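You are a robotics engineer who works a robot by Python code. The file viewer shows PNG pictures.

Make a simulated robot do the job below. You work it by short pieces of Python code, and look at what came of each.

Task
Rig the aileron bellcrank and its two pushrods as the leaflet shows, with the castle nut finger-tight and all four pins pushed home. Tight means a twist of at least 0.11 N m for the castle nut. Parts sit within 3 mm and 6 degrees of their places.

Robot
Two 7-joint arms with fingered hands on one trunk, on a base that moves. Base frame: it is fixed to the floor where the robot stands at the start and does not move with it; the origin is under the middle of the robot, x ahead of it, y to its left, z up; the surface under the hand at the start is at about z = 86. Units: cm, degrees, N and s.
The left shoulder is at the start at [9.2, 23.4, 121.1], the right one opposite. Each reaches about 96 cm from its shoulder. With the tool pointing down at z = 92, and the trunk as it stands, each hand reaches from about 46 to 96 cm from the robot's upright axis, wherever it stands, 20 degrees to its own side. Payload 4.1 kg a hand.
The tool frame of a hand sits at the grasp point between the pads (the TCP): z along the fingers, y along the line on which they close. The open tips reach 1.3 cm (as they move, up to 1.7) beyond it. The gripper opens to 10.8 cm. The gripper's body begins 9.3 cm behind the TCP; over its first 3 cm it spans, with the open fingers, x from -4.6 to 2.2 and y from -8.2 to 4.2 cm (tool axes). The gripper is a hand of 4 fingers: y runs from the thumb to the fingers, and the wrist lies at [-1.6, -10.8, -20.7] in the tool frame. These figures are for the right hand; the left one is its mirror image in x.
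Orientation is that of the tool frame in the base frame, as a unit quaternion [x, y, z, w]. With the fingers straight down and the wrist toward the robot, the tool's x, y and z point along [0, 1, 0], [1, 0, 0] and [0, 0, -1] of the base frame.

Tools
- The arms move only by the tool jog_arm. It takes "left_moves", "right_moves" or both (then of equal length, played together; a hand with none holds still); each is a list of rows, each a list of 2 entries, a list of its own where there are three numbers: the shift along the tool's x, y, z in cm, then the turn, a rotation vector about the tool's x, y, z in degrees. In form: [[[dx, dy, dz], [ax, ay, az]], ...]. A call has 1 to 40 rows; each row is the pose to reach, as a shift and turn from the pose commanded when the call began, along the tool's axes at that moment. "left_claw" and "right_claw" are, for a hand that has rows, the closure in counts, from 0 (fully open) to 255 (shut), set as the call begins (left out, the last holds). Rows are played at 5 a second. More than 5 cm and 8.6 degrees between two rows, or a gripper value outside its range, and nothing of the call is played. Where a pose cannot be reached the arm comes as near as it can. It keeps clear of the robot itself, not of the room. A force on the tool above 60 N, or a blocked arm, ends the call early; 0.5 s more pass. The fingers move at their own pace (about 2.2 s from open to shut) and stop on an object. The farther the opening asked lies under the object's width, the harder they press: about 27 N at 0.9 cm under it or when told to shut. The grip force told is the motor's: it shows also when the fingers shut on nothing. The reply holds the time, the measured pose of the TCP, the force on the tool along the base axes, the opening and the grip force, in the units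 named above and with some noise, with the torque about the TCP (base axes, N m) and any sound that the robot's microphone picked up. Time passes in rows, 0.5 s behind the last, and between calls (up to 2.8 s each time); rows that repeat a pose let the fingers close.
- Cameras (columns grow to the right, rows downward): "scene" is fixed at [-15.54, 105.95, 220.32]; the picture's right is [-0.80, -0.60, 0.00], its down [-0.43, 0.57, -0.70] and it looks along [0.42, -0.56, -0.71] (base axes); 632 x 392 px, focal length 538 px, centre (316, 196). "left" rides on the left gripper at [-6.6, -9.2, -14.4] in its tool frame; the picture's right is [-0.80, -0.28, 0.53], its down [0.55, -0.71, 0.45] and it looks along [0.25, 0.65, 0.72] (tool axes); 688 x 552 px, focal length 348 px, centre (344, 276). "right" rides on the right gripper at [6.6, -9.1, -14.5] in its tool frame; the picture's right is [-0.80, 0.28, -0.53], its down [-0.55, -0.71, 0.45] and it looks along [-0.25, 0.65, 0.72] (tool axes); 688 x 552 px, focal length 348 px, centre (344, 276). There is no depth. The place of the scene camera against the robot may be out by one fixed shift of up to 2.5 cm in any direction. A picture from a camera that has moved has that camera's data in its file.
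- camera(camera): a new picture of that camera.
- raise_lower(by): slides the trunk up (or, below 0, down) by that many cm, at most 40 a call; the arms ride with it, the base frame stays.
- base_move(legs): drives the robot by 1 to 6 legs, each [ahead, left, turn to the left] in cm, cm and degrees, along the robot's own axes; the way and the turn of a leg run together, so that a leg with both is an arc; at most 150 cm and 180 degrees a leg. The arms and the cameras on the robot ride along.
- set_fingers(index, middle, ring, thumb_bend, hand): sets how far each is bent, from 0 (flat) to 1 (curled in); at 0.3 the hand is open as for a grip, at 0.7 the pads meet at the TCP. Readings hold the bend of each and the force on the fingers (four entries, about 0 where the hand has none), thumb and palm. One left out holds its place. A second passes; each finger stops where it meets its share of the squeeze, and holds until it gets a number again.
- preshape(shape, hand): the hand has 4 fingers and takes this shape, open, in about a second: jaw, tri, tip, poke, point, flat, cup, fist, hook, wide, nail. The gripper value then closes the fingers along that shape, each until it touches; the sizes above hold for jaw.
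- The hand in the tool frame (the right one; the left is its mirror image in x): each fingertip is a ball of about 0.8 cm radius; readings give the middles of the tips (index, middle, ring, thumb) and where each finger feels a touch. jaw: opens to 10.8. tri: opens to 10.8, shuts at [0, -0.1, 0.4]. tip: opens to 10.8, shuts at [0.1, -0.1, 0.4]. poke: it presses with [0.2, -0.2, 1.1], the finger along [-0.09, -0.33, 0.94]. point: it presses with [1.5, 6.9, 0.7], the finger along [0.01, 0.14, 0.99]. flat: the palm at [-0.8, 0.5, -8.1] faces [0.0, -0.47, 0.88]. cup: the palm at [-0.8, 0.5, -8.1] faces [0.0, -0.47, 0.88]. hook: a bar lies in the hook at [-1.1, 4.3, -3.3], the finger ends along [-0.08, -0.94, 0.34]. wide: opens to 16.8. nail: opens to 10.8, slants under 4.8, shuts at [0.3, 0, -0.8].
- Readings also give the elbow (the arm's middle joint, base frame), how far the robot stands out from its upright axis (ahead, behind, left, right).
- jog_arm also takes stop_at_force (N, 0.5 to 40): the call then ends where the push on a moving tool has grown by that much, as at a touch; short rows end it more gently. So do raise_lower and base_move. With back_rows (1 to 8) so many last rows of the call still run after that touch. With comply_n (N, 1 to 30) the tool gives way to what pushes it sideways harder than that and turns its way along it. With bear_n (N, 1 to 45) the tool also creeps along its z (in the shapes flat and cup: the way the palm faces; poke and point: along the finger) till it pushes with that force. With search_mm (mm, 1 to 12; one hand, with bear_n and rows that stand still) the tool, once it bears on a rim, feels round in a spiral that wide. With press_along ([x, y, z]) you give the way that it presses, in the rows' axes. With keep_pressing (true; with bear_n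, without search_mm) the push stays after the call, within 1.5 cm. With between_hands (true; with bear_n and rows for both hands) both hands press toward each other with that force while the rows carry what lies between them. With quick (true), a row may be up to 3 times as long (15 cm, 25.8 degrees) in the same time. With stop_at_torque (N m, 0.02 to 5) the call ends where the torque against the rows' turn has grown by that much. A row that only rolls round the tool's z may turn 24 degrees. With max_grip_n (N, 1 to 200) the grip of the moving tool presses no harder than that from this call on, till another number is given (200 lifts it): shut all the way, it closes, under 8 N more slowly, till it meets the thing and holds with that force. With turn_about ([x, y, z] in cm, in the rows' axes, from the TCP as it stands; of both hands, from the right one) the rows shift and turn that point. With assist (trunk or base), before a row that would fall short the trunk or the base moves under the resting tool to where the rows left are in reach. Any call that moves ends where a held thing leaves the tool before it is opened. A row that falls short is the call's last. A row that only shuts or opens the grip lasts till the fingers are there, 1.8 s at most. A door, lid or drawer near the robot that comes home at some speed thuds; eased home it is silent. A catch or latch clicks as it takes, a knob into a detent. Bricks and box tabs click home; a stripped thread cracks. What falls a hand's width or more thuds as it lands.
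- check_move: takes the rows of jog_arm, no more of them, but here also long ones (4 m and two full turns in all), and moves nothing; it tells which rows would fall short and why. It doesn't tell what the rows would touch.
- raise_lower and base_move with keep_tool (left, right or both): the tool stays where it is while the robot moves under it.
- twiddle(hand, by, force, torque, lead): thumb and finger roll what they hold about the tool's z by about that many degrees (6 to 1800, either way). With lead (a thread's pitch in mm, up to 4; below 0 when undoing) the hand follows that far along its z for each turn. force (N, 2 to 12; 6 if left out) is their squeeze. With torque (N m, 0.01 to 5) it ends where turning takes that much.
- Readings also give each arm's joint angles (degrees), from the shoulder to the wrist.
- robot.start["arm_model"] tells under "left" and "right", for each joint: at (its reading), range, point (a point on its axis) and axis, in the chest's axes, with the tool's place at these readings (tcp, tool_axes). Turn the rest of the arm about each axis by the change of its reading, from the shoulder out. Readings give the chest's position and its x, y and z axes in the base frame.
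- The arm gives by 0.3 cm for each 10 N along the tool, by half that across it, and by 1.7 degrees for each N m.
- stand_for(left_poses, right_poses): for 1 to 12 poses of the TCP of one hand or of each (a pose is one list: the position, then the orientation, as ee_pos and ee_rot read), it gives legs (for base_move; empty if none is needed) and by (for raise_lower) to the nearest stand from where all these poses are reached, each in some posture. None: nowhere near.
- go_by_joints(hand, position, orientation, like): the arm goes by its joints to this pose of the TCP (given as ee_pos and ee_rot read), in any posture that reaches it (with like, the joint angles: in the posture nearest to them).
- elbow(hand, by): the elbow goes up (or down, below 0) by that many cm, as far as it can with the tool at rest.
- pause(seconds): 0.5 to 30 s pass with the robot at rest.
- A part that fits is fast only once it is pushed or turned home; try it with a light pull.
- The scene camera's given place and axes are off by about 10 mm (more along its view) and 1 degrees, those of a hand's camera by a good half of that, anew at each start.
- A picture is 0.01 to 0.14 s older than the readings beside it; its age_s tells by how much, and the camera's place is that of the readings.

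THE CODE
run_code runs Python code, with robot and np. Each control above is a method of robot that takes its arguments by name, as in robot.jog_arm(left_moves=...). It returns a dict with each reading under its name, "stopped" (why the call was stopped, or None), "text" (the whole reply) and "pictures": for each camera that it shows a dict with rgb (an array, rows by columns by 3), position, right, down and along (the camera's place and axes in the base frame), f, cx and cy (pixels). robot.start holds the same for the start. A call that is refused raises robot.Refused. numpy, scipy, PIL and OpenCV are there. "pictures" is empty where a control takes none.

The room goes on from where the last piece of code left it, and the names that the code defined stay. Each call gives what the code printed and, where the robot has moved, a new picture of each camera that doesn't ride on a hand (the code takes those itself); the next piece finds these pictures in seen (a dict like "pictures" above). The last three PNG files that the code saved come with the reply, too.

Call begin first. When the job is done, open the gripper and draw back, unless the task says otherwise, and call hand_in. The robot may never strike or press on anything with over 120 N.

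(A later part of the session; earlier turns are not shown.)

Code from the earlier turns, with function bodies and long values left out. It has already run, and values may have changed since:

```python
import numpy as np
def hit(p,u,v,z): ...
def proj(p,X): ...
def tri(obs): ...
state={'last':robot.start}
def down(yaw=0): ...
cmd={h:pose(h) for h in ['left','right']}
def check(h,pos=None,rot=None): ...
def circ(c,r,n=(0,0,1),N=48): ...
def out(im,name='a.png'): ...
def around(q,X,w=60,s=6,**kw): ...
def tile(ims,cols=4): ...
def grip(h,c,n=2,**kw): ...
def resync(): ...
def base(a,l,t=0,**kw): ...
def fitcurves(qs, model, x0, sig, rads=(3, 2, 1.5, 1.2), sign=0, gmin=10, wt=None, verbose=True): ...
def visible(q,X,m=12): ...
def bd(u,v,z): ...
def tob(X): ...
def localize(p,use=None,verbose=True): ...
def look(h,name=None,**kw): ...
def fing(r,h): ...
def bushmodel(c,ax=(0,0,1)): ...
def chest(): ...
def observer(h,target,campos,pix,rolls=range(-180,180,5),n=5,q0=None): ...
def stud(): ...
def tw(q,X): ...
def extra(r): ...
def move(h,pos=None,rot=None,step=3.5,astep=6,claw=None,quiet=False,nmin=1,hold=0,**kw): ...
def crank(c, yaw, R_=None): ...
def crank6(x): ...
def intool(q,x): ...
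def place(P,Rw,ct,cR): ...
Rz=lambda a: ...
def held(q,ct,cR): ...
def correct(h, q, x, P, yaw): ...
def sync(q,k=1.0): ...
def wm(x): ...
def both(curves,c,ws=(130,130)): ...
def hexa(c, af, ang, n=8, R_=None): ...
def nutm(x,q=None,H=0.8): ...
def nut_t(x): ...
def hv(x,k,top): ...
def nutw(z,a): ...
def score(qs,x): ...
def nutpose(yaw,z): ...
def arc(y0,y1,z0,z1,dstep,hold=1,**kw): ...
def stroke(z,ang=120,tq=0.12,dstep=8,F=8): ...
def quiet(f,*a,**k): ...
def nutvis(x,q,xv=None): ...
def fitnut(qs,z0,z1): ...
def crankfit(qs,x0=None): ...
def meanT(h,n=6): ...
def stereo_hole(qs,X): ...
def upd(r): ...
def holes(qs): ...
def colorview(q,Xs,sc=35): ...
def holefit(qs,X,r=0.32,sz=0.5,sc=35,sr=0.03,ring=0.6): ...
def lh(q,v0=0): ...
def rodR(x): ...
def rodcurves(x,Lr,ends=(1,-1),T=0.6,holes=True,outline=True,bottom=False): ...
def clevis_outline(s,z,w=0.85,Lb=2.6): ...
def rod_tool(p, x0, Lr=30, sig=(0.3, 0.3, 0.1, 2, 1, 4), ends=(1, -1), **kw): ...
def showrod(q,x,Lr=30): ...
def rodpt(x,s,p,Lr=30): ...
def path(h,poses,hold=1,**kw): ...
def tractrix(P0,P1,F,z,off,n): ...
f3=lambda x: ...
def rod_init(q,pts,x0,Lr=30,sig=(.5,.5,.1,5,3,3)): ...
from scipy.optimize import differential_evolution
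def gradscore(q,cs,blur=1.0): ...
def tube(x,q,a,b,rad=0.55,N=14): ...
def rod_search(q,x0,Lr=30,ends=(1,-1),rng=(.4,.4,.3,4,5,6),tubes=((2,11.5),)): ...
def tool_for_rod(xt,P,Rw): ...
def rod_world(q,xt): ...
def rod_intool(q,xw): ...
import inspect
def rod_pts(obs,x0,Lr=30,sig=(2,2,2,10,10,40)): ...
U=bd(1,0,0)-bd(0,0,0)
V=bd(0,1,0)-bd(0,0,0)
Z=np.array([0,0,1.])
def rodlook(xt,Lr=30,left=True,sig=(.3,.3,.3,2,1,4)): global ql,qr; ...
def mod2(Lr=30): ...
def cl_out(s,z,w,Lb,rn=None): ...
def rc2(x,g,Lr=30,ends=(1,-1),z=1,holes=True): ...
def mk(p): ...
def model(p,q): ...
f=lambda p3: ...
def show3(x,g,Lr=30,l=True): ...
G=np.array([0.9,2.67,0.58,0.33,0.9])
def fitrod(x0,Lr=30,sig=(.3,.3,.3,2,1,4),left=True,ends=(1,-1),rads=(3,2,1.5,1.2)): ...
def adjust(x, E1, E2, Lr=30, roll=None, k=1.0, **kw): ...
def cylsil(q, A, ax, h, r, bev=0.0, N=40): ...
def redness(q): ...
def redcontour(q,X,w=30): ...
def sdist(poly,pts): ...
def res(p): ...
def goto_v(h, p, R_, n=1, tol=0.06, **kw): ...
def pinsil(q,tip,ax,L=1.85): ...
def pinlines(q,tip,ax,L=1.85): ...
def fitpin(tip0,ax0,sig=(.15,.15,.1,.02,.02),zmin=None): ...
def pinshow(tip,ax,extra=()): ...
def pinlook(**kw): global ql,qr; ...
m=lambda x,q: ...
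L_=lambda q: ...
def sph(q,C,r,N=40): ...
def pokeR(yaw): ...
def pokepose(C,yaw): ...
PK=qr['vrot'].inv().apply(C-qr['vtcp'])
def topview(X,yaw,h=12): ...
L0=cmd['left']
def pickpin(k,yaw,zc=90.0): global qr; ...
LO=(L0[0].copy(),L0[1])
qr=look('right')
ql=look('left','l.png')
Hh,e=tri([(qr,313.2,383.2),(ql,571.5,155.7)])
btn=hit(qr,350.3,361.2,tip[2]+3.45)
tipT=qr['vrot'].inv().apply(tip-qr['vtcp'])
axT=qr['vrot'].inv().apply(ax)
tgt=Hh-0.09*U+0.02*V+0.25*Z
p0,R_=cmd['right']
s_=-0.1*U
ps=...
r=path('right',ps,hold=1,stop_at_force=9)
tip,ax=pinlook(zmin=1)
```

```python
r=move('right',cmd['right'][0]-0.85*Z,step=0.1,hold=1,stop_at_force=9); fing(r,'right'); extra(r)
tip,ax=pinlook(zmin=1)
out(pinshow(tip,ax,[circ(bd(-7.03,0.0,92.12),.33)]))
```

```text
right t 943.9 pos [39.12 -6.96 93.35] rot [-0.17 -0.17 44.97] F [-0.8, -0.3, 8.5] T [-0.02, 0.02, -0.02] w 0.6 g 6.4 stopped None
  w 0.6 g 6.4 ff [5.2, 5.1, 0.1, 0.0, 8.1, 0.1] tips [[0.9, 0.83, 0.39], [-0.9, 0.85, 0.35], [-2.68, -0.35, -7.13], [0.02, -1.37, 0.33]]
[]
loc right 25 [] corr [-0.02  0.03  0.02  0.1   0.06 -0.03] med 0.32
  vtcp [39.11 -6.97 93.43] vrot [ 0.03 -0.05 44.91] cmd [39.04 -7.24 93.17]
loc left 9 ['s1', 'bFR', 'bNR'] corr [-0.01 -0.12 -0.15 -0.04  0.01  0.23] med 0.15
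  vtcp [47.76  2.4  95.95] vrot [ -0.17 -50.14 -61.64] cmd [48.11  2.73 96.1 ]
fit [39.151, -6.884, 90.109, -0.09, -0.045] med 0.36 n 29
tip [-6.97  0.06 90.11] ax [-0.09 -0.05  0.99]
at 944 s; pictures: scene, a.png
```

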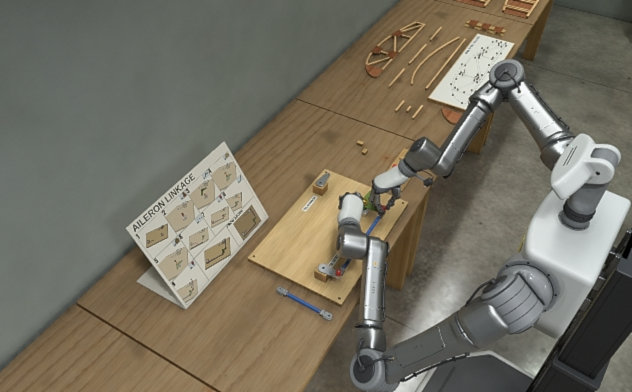

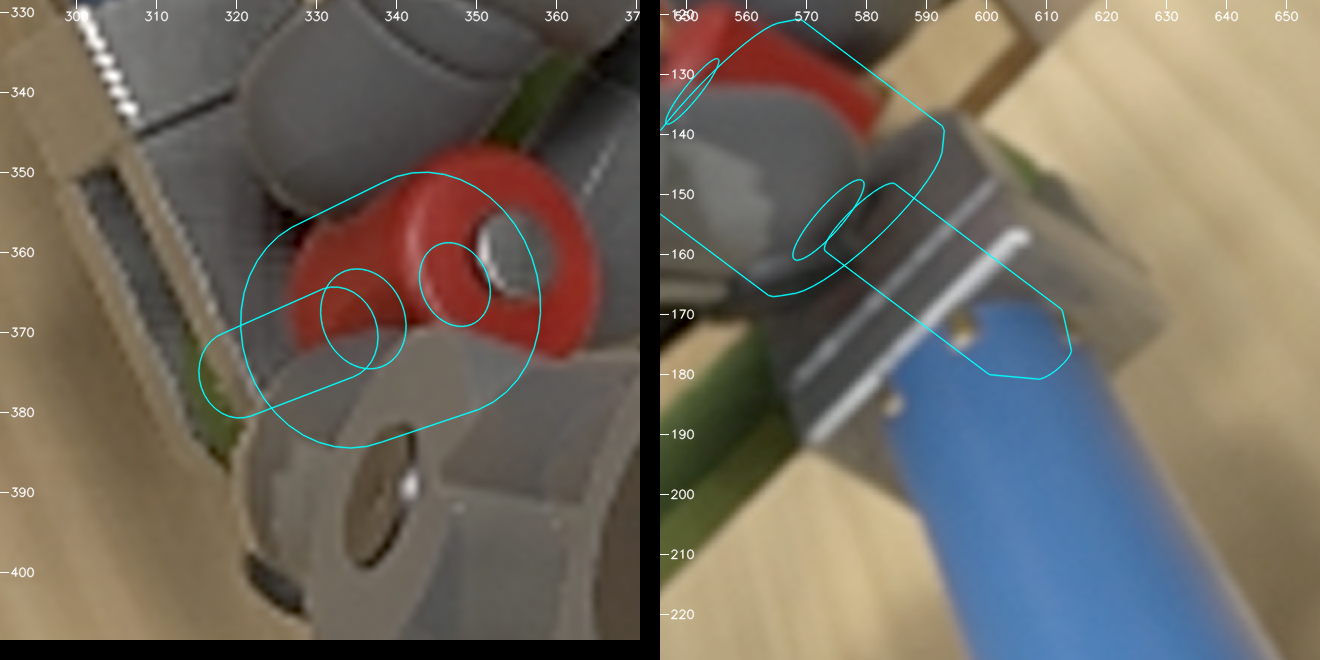

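```python
def letgo_poke(X,yaw):
    global qr,ql
    move('right',cmd['right'][0]+0.25*Z,step=0.15)
    grip('right',185,5)
    move('right',cmd['right'][0]+4*Z,step=1.0)
    upd(robot.preshape(shape='poke',hand='right')); r=upd(robot.pause(seconds=1)); fing(r,'right')
    qr=look('right'); ql=look('left'); sync(qr)
    q0=(qr,ql)
    p,R_=pokepose(X+3.5*Z,yaw)
    qr=goto_v('right',p,R_,step=0.8,astep=4,tol=.1); ql=look('left'); C=tw(qr,PK); print('finger',tob(C)); return q0,C
X=bd(-7.0,0.0,92.12)
q0,C=letgo_poke(X,45)
out(tile([around(q0[0],X+Z,80,8,gamma=.7),around(q0[1],X+Z,110,6,gamma=.7),around(qr,C,80,8,gamma=0.6,lines=[proj(qr,sph(qr,C,.68))]),around(ql,C-Z,130,5,gamma=0.6,lines=[proj(ql,sph(ql,C,.68))])],2))
```

```text
right t 944.8 pos [39.06 -7.03 93.51] rot [ 0.    0.   44.97] F [-0.6, -0.3, 3.8] T [0.0, 0.0, -0.02] w 0.6 g 6.5 stopped None
right t 948.5 pos [39.1  -7.09 97.17] rot [ 0.    0.17 44.97] F [-0.8, -0.2, 0.3] T [-0.01, 0.01, 0.01] w 2.87 g 0.1 stopped None
  w 0.01 g 0.2 ff [0.1, 0.0, 0.0, 0.0, 0.1, 0.0] tips [[0.25, 0.17, 0.39], [-1.04, -0.43, -5.13], [-2.75, -0.71, -6.07], [0.57, -0.35, -4.49]]
loc right 25 ['kScrew'] corr [-0.    0.03 -0.05 -0.03  0.03  0.02] med 0.22
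  vtcp [39.12 -7.07 97.16] vrot [-0.02  0.1  44.9 ] cmd [39.04 -7.24 97.42]
loc left 9 ['s1', 'bFR', 'bNR'] corr [-0.05 -0.15 -0.14 -0.01 -0.01  0.29] med 0.2
  vtcp [47.78  2.37 95.93] vrot [ -0.11 -50.11 -61.6 ] cmd [48.11  2.73 96.1 ]
right t 952.4 pos [39.29 -7.25 95.9 ] rot [  8.59 -13.43  44.72] F [-0.1, -0.4, -0.1] T [0.0, 0.04, 0.02] w 0.01 g 0.2 stopped None
loc right 37 ['s2', 'kScrew', 'bNL'] corr [0.06 0.06 0.13 0.   0.04 0.03] med 0.69
  vtcp [39.42 -7.25 96.  ] vrot [  8.53 -13.34  44.74] cmd [39.34 -7.24 95.86]
right t 953.0 pos [39.25 -7.36 95.91] rot [  8.59 -13.26  44.62] F [-0.5, -0.6, 0.7] T [-0.02, -0.01, 0.02] w 0.01 g 0.1 stopped None
loc right 34 ['s2', 'kScrew', 'bNL'] corr [-0.01  0.09  0.02  0.03  0.04  0.03] med 0.38
  vtcp [39.31 -7.28 95.83] vrot [  8.6  -13.41  44.65] cmd [39.26 -7.24 95.73]
loc left 8 ['s1', 's2', 'bFR', 'bNR'] corr [ 0.03 -0.07 -0.14 -0.04  0.02  0.14] med 0.33
  vtcp [47.83  2.4  95.93] vrot [ -0.21 -50.1  -61.73] cmd [48.11  2.73 96.1 ]
finger [-7.02 -0.04 95.58]
at 953 s; pictures: scene, a.png
```

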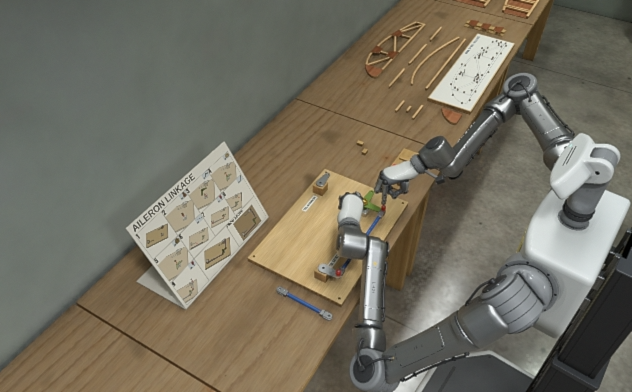

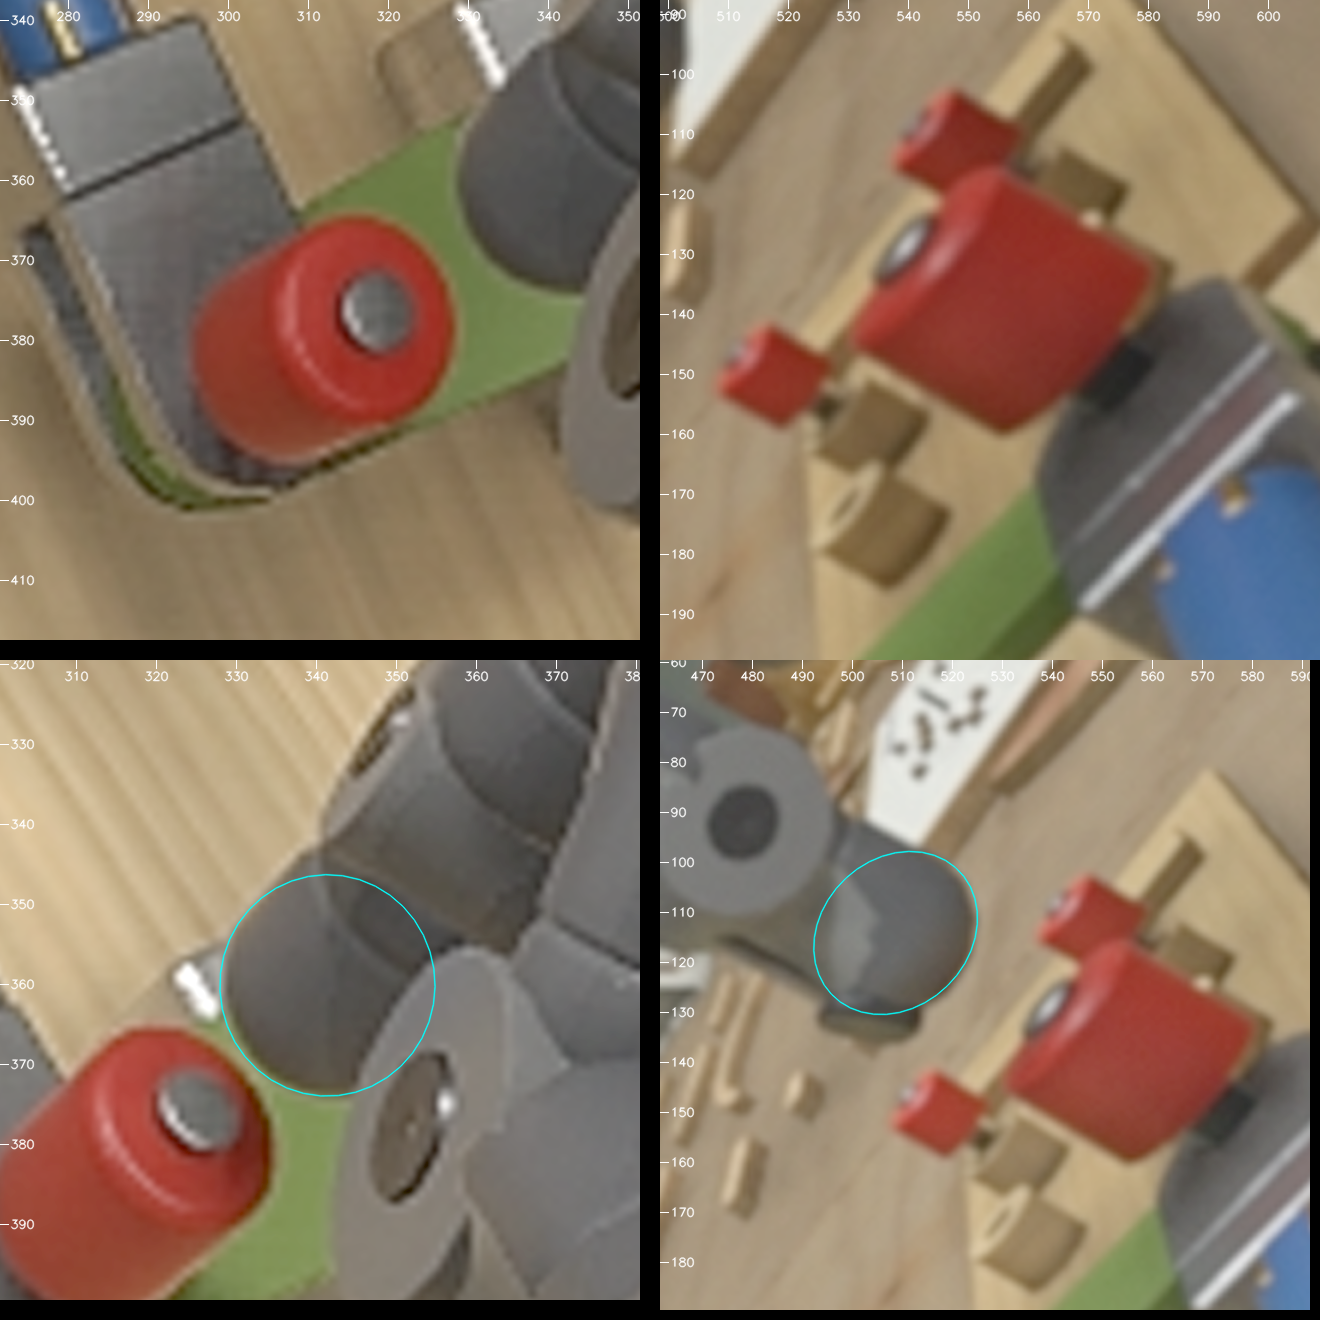

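```python
move('right',cmd['right'][0]-0.5*Z,step=0.25)
r=move('right',cmd['right'][0]-1.6*Z,step=0.12,stop_at_force=15); fing(r,'right'); extra(r)
q1=look('left')
move('right',cmd['right'][0]+2.5*Z,step=0.8)
qr=look('right'); ql=look('left')
tip,ax=fitpin(bd(-7,0,90.3),Z,zmin=1)
out(np.vstack([pinshow(tip,ax),tile([around(q1,X,110,6,gamma=.7),around(ql,X,110,6,gamma=.7)],2)]))
```

```text
right t 953.7 pos [39.3  -7.27 95.24] rot [  8.67 -13.34  44.76] F [-0.7, 0.5, -0.4] T [-0.05, 0.03, 0.0] w 0.01 g 0.1 stopped None
right t 956.8 pos [39.4  -7.13 94.23] rot [  8.67 -13.67  44.6 ] F [1.2, 1.7, 8.6] T [0.05, 0.0, 0.02] w 0.01 g 0.1 stopped None
    ['heard: snap']
  w 0.01 g 0.1 ff [9.9, 0.0, 0.0, 0.1, 0.0, 0.1] tips [[0.33, -0.08, 0.3], [-1.04, -0.43, -5.13], [-2.75, -0.71, -6.07], [0.57, -0.35, -4.49]]
['heard: snap']
loc left 9 ['s1', 's2', 'bFR', 'bNR'] corr [ 0.02 -0.07 -0.13 -0.03  0.03  0.16] med 0.22
  vtcp [47.78  2.42 95.96] vrot [ -0.19 -50.11 -61.71] cmd [48.11  2.73 96.1 ]
right t 958.1 pos [39.4  -7.23 96.13] rot [  8.51 -13.34  44.62] F [1.0, 0.6, -0.4] T [0.01, 0.0, -0.04] w 0.01 g 0.0 stopped None
loc right 34 ['s2', 'kScrew', 'bNL'] corr [ 0.06  0.06 -0.01 -0.06  0.01  0.02] med 0.35
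  vtcp [39.32 -7.25 96.16] vrot [  8.58 -13.38  44.65] cmd [39.26 -7.24 96.13]
loc left 10 ['s1', 's2', 'bFR', 'bNR'] corr [ 0.04 -0.07 -0.13 -0.03  0.03  0.14] med 0.25
  vtcp [47.83  2.41 95.94] vrot [ -0.2  -50.09 -61.73] cmd [48.11  2.73 96.1 ]
fit [39.081, -6.854, 90.338, -0.016, 0.004] med 0.34 n 31
tip [-7.04  0.1  90.34] ax [-0.02  0.    1.  ]
at 958 s; pictures: scene, a.png
```

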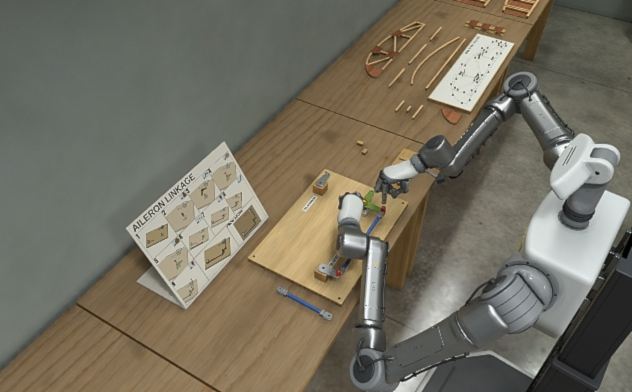

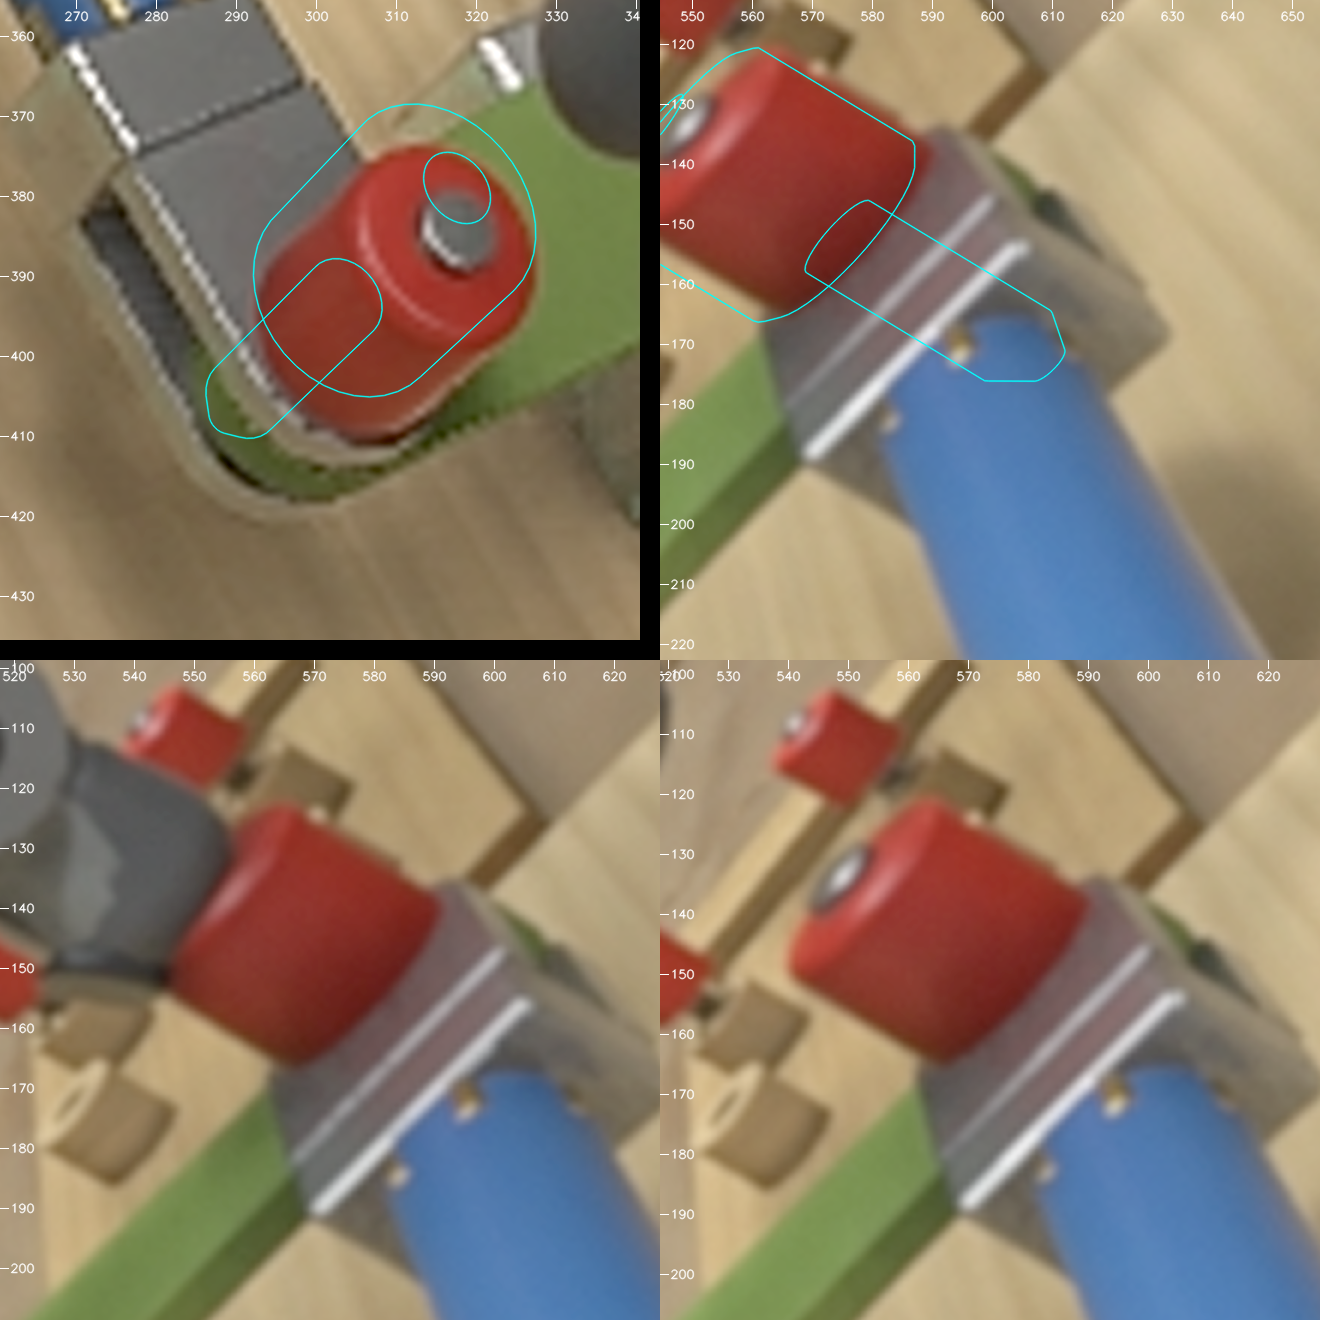

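```python
LO2=(cmd['left'][0].copy(),cmd['left'][1])
move('right',cmd['right'][0]+5*Z,step=2)
upd(robot.preshape(shape='tip',hand='right'))
move('left',LO2[0]+10*Z,step=2.5)
pl=np.array([30,62,110.]); print(check('left',pl,LO2[1]))
move('left',pl)
print(check('right',np.array([46,35,101.]),down(95)),check('right',np.array([48.3,35.4,87.3]),down(95)),check('right',np.array([43.6,35,87.7]),down(51)))
```

```text
right t 959.1 pos [ 39.18  -7.23 101.33] rot [  8.59 -13.43  44.72] F [0.6, 0.0, 1.4] T [-0.01, 0.02, -0.03] w 0.01 g 0.2 stopped None
left t 961.3 pos [ 47.88   2.41 106.08] rot [ -0.09 -50.01 -61.7 ] F [-0.3, -0.1, -0.3] T [0.0, 0.01, -0.03] w 0.0 g 0.0 stopped None
True
left t 966.2 pos [ 30.13  61.76 110.09] rot [ -0.09 -50.19 -61.79] F [0.6, 0.4, 0.6] T [-0.01, -0.01, 0.01] w 0.0 g 0.1 stopped None
[ 46.  35. 101.] right hand would fall short: row 10 (row 10: the arm is stretched; short by 1.5 cm and 2.0 degrees; no clear posture reaches the last pose from here; it does with the base 10.0 cm ahead and 0.0 to the left; it does with the tool turned by [23.0, -19.0, 0.0] degrees about the base axes; with assist the robot looks for a place from which the rows are in reach)
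right fingertips at the last pose, as now bent (base frame): [[45.4, 41.0, 100.8], [47.0, 34.6, 106.2], [48.7, 34.5, 107.1], [47.2, 28.9, 100.9]]
[48.3 35.4 87.3] right hand would fall short: row 10, 11 (row 10: joint 3 at its end (1 is at the shoulder); short by 1.0 cm and 1.0 degrees; no clear posture reaches the last pose from here; it does with the base 7.1 cm ahead and 7.1 to the left; with assist the robot looks for a place from which the rows are in reach)
right fingertips at the last pose, as now bent (base frame): [[47.8, 41.4, 87.1], [49.3, 35.0, 92.5], [51.1, 34.9, 93.4], [49.5, 29.3, 87.2]]
False False True
at 966 s; pictures: scene
```

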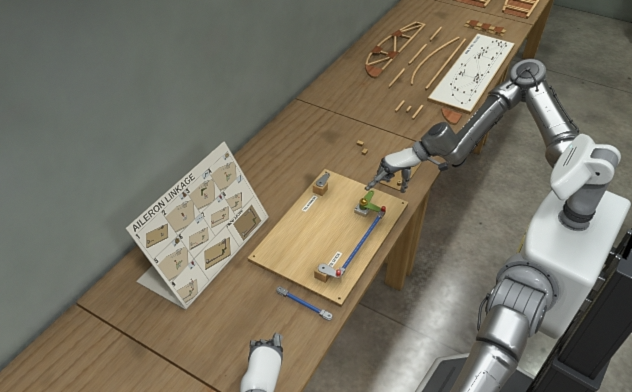

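```python
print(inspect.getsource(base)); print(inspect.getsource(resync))
base(8,18)
print(state['last']['robot x, y, heading'])
print(check('right',np.array([46,35,101.]),down(95)),check('right',np.array([48.3,35.4,87.3]),down(95)),check('right',np.array([43.6,35,87.7]),down(51)))
```

```text
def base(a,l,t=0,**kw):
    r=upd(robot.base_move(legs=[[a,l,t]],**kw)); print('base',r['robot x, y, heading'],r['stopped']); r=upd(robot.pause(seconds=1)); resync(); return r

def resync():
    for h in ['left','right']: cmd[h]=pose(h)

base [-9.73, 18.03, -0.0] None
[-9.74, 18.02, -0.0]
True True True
at 969 s; pictures: scene
```

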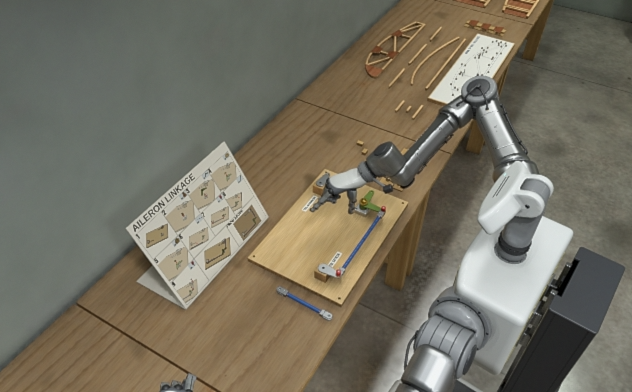

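```python
move('right',np.array([47.5,35.3,100.]),down(95),claw=188)
move('right',np.array([47.5,35.3,93.]),hold=1,step=2.5)
qr=look('right','r.png')
x0=np.array([41.25,34.75,86.67,185,0,0])
def rsearch(q,x0,Lr,rng,ends=(1,-1),tb=(-4,5)):
    f=lambda x:-gradscore(q,rc2(x,G,Lr,ends)+tube(x,q,*tb))
    return differential_evolution(f,[(a-b,a+b) for a,b in zip(x0,rng)],maxiter=45,popsize=14,seed=1,polish=False,tol=1e-4).x
x=rsearch(qr,x0,17,(1.2,1.2,.01,5,.01,.01))
x=fitcurves([qr],lambda x,q:rc2(x,G,17)+tube(x,q,-4,5),x,(.3,.3,.01,2,.02,.1))
print([rodpt(x,s,(0,0,0),17) for s in (1,-1)],[tob(rodpt(x,s,(0,0,0),17)) for s in (1,-1)])
out(tile(show3(x,G,17,False),2))
```

```text
right t 972.3 pos [ 47.23  35.22 100.04] rot [ 0.    0.   95.04] F [-0.1, 0.5, 0.3] T [0.02, 0.04, 0.0] w 2.75 g 0.1 stopped None
right t 973.8 pos [47.28 35.17 93.22] rot [-0.09  0.09 95.04] F [0.7, 0.4, 0.1] T [-0.02, 0.0, 0.01] w 2.75 g 0.1 stopped None
loc right 2 [] corr [ 0.   -0.01 -0.01 -0.02  0.01 -0.02] med 0.38
  vtcp [47.32 35.29 93.12] vrot [ 0.06  0.01 95.1 ] cmd [47.5 35.3 93. ]
fit [40.1, 33.863, 86.716, 184.625, -0.006, 0.036] med 0.27 n 129
[array([31.63, 33.18, 86.72]), array([48.57, 34.55, 86.72])] [array([-10.15,  40.7 ,  86.72]), array([ 6.85, 40.24, 86.72])]
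at 974 s; pictures: scene, r.png, a.png
```

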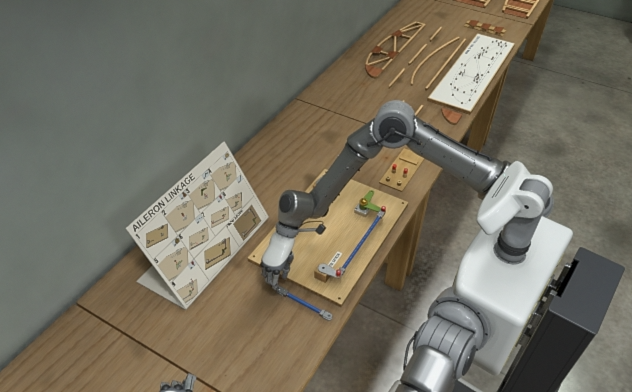

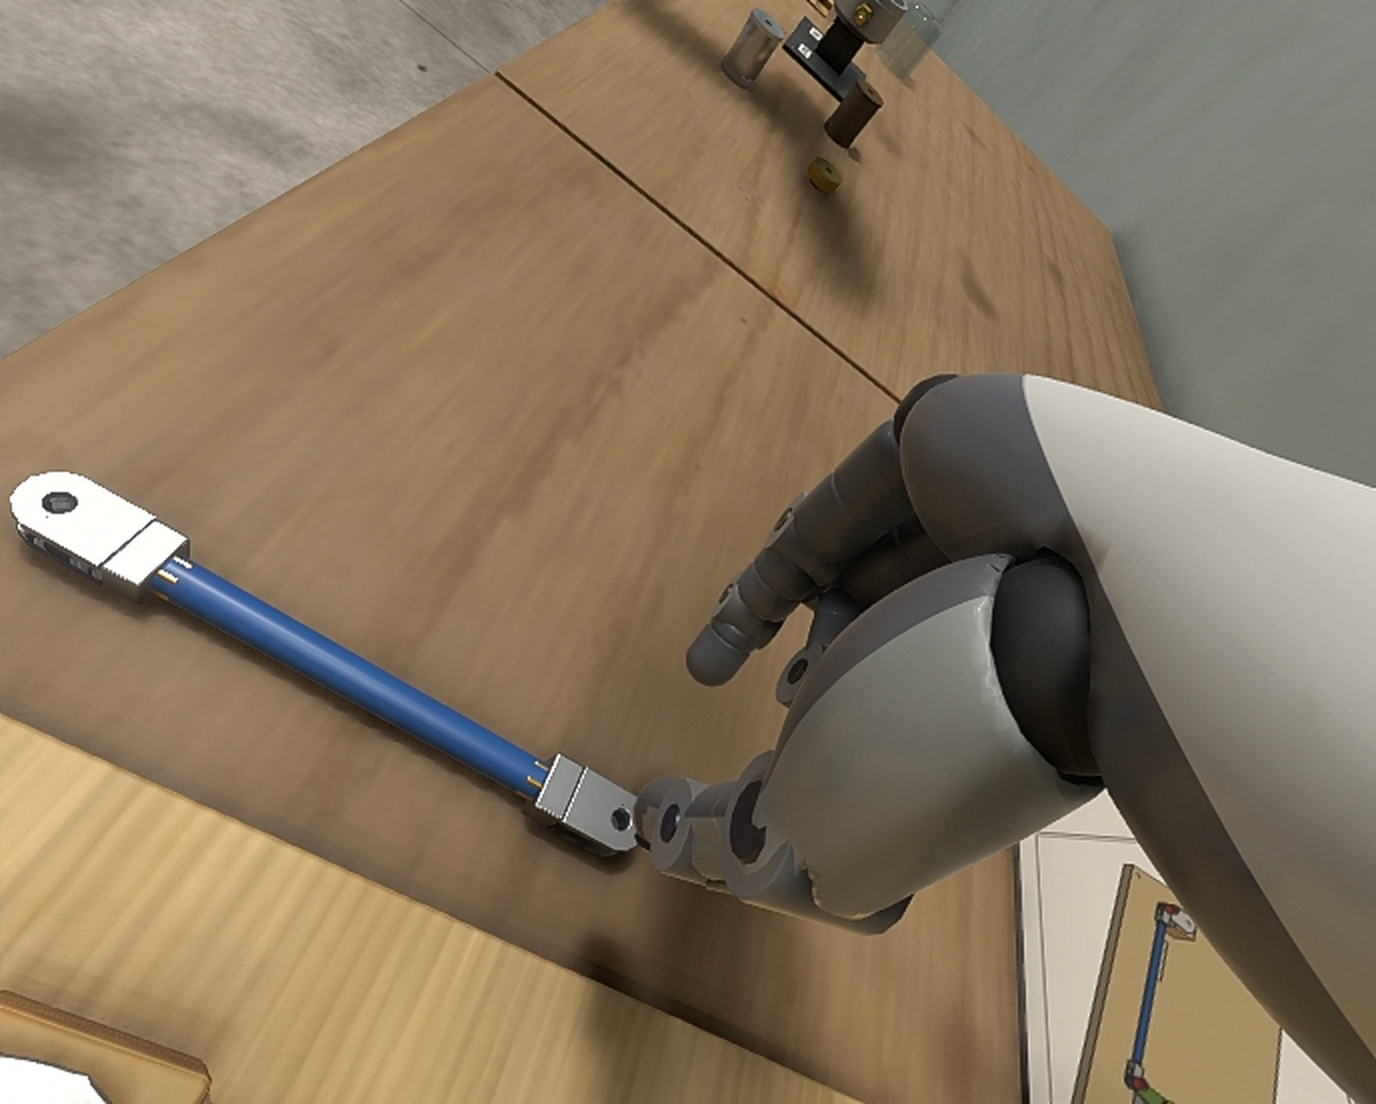

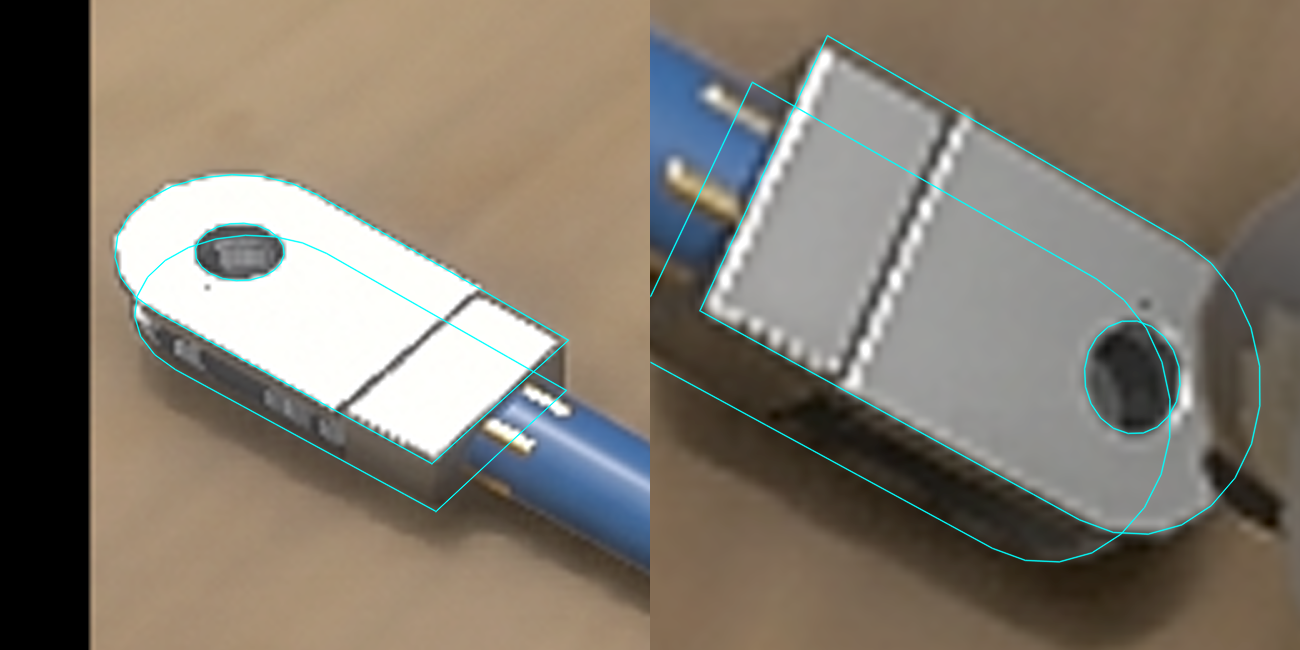

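```python
xs0=x.copy(); sync(qr)
R_=down(xs0[3]-90); A=rodpt(xs0,-1,(-1.3,0,0),17)
pg=np.r_[A[:2],88.3]-R_.apply([0.1,-0.1,0])
move('right',pg+2*Z,R_,claw=194,step=1.5)
qr=goto_v('right',pg,R_,step=0.7,tol=.1)
r=move('right',cmd['right'][0]-1.3*Z,step=0.12,stop_at_force=2); fing(r,'right'); print(r.get('right_touch'))
qr=look('right')
out(around(qr,qr['vtcp'],140,6,gamma=.7))
```

```text
right t 974.7 pos [47.35 34.47 90.3 ] rot [ 0.    0.   94.59] F [0.2, 0.0, 0.2] T [0.02, 0.04, 0.01] w 2.68 g 0.1 stopped None
right t 975.6 pos [47.33 34.41 88.2 ] rot [-0.09  0.09 94.7 ] F [-0.1, 0.7, -0.4] T [-0.04, 0.04, -0.02] w 2.67 g 0.0 stopped None
loc right 3 [] corr [-0.07 -0.01  0.    0.01  0.03  0.05] med 0.53
  vtcp [47.4  34.39 88.24] vrot [-0.01  0.19 94.63] cmd [47.37 34.55 88.3 ]
right t 976.1 pos [47.32 34.64 88.32] rot [-0.09  0.09 94.7 ] F [-0.1, -0.3, 0.1] T [-0.02, -0.01, -0.03] w 2.67 g 0.1 stopped None
loc right 3 [] corr [-0.   -0.    0.01  0.01  0.   -0.  ] med 0.5
  vtcp [47.37 34.63 88.28] vrot [ 0.01  0.14 94.64] cmd [47.33 34.71 88.36]
right t 978.6 pos [47.27 34.63 87.26] rot [-0.18  0.   94.7 ] F [-0.2, -0.6, -0.3] T [0.0, 0.02, 0.01] w 2.59 g 0.1 stopped stopped in row 10 (right hand): the force on the tool changed by as much as was asked; the commanded pose now lies on the row's line, as far along as the tool got
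  w 2.59 g 0.1 ff [0.1, 0.0, 0.0, 0.0, 0.1, 0.0] tips [[-0.02, 2.1, 0.44], [-0.95, -0.36, -5.06], [-2.63, -0.83, -5.99], [-0.01, -2.12, 0.29]]
None
loc right 3 [] corr [-0.05  0.    0.02  0.03  0.01  0.05] med 0.46
  vtcp [47.38 34.71 87.29] vrot [-0.03  0.06 94.67] cmd [47.33 34.71 87.3 ]
at 979 s; pictures: scene, a.png
```

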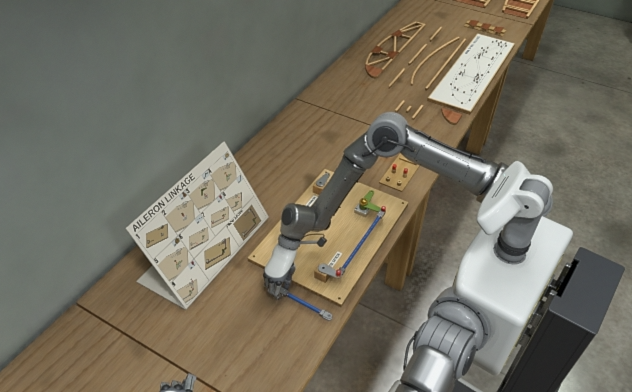

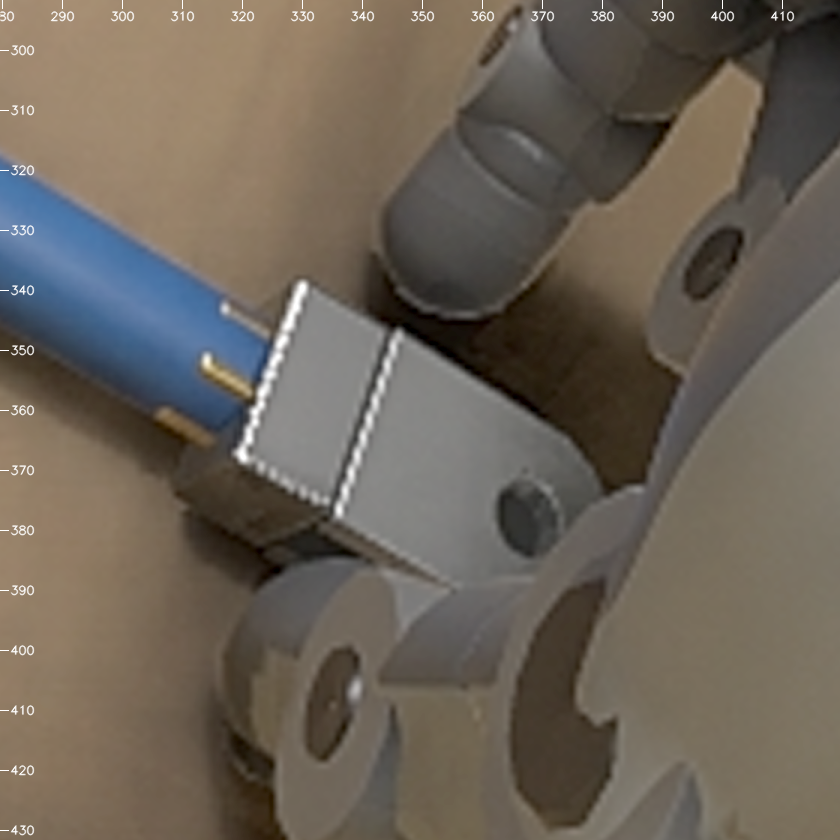

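```python
move('right',cmd['right'][0]+0.03*Z-0.12*V)
r=grip('right',255,7,max_grip_n=8); fing(r,'right'); print(r.get('right_touch'))
r=move('right',cmd['right'][0]+2.6*Z-0.2*U,step=0.4,hold=1); fing(r,'right'); print(r.get('right_touch'))
qr=look('right','r.png')
```

```text
right t 979.0 pos [47.29 34.54 87.26] rot [-0.18  0.   94.7 ] F [-0.2, 0.5, -0.7] T [0.0, 0.0, 0.03] w 2.59 g 0.0 stopped None
  w 1.29 g 8.0 ff [8.3, 0.1, 0.1, 0.0, 7.6, 0.0] tips [[0.05, 1.44, 0.4], [-0.86, -0.48, -6.04], [-2.69, -0.64, -6.9], [0.02, -1.42, 0.32]]
[[0.13, 1.09, 0.5], None, None, [0.0, -0.76, 0.3]]
right t 983.0 pos [47.31 34.43 89.94] rot [-0.18  0.   94.59] F [0.0, 0.0, -0.6] T [-0.02, -0.01, 0.01] w 1.24 g 8.4 stopped None
  w 1.24 g 8.4 ff [7.3, 0.0, 0.1, 0.0, 7.4, 0.0] tips [[0.01, 1.38, 0.47], [-0.92, -0.37, -6.33], [-2.7, -0.4, -7.13], [-0.03, -1.55, 0.32]]
[[-0.02, 0.93, 0.5], None, None, [0.03, -0.88, 0.26]]
loc right 3 [] corr [ 0.04 -0.05 -0.03 -0.03 -0.03 -0.01] med 0.18
  vtcp [47.2  34.51 89.96] vrot [-0.    0.21 94.59] cmd [47.15 34.57 89.93]
at 983 s; pictures: scene, r.png
```

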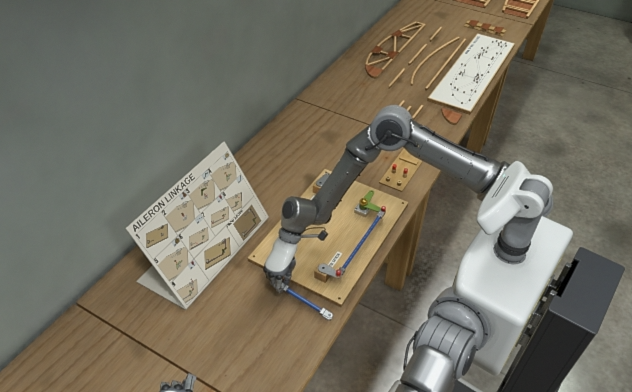

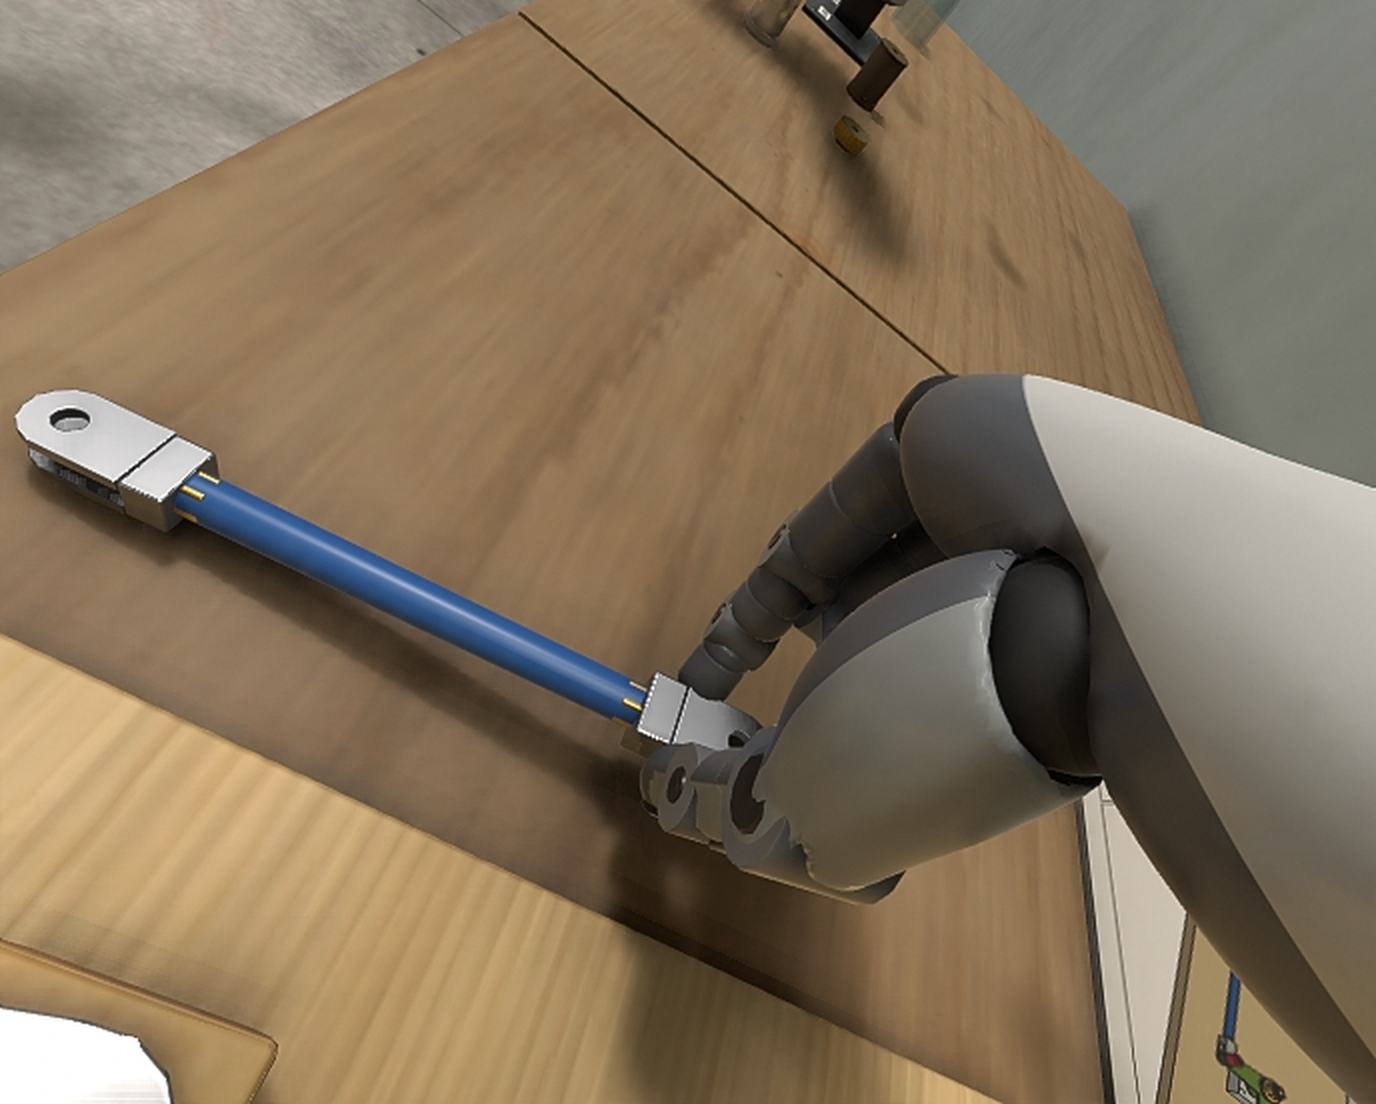

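```python
sync(qr)
r=move('right',bd(6.5,35.7,89.95),down(44),step=0.4,astep=2.5,hold=1); fing(r,'right')
qr=look('right','r.png')
c=qr['vtcp']+qr['vrot'].apply([7.1,0,0]); x0=np.r_[c[:2],88.1,134,9,0]
x=rsearch(qr,x0,17,(1.0,1.0,.3,7,2,6))
x=fitcurves([qr],lambda x,q:rc2(x,G,17)+tube(x,q,-4,5),x,(.3,.3,.2,2,2,3))
print([tob(rodpt(x,s,(0,0,0),17)) for s in (1,-1)])
out(tile(show3(x,G,17,False),2))
```

```text
right t 987.9 pos [48.53 30.01 90.05] rot [ 0.    0.   43.84] F [-0.2, 0.1, -0.6] T [0.0, 0.06, -0.03] w 1.28 g 8.0 stopped None
  w 1.28 g 8.0 ff [7.1, 0.0, 0.0, 0.1, 7.1, 0.1] tips [[0.07, 1.39, 0.47], [-0.92, -0.37, -6.33], [-2.7, -0.4, -7.13], [-0.03, -1.55, 0.32]]
loc right 2 [] corr [ 0.09 -0.04  0.03  0.   -0.07 -0.08] med 0.15
  vtcp [48.69 30.11 89.93] vrot [-0.1  -0.06 43.81] cmd [48.72 30.   89.95]
fit [43.539, 35.026, 88.106, 136.08, 9.229, 2.918] med 0.24 n 113
[array([-3.49, 47.69, 86.74]), array([ 7.28, 34.82, 89.47])]
at 988 s; pictures: scene, r.png, a.png
```

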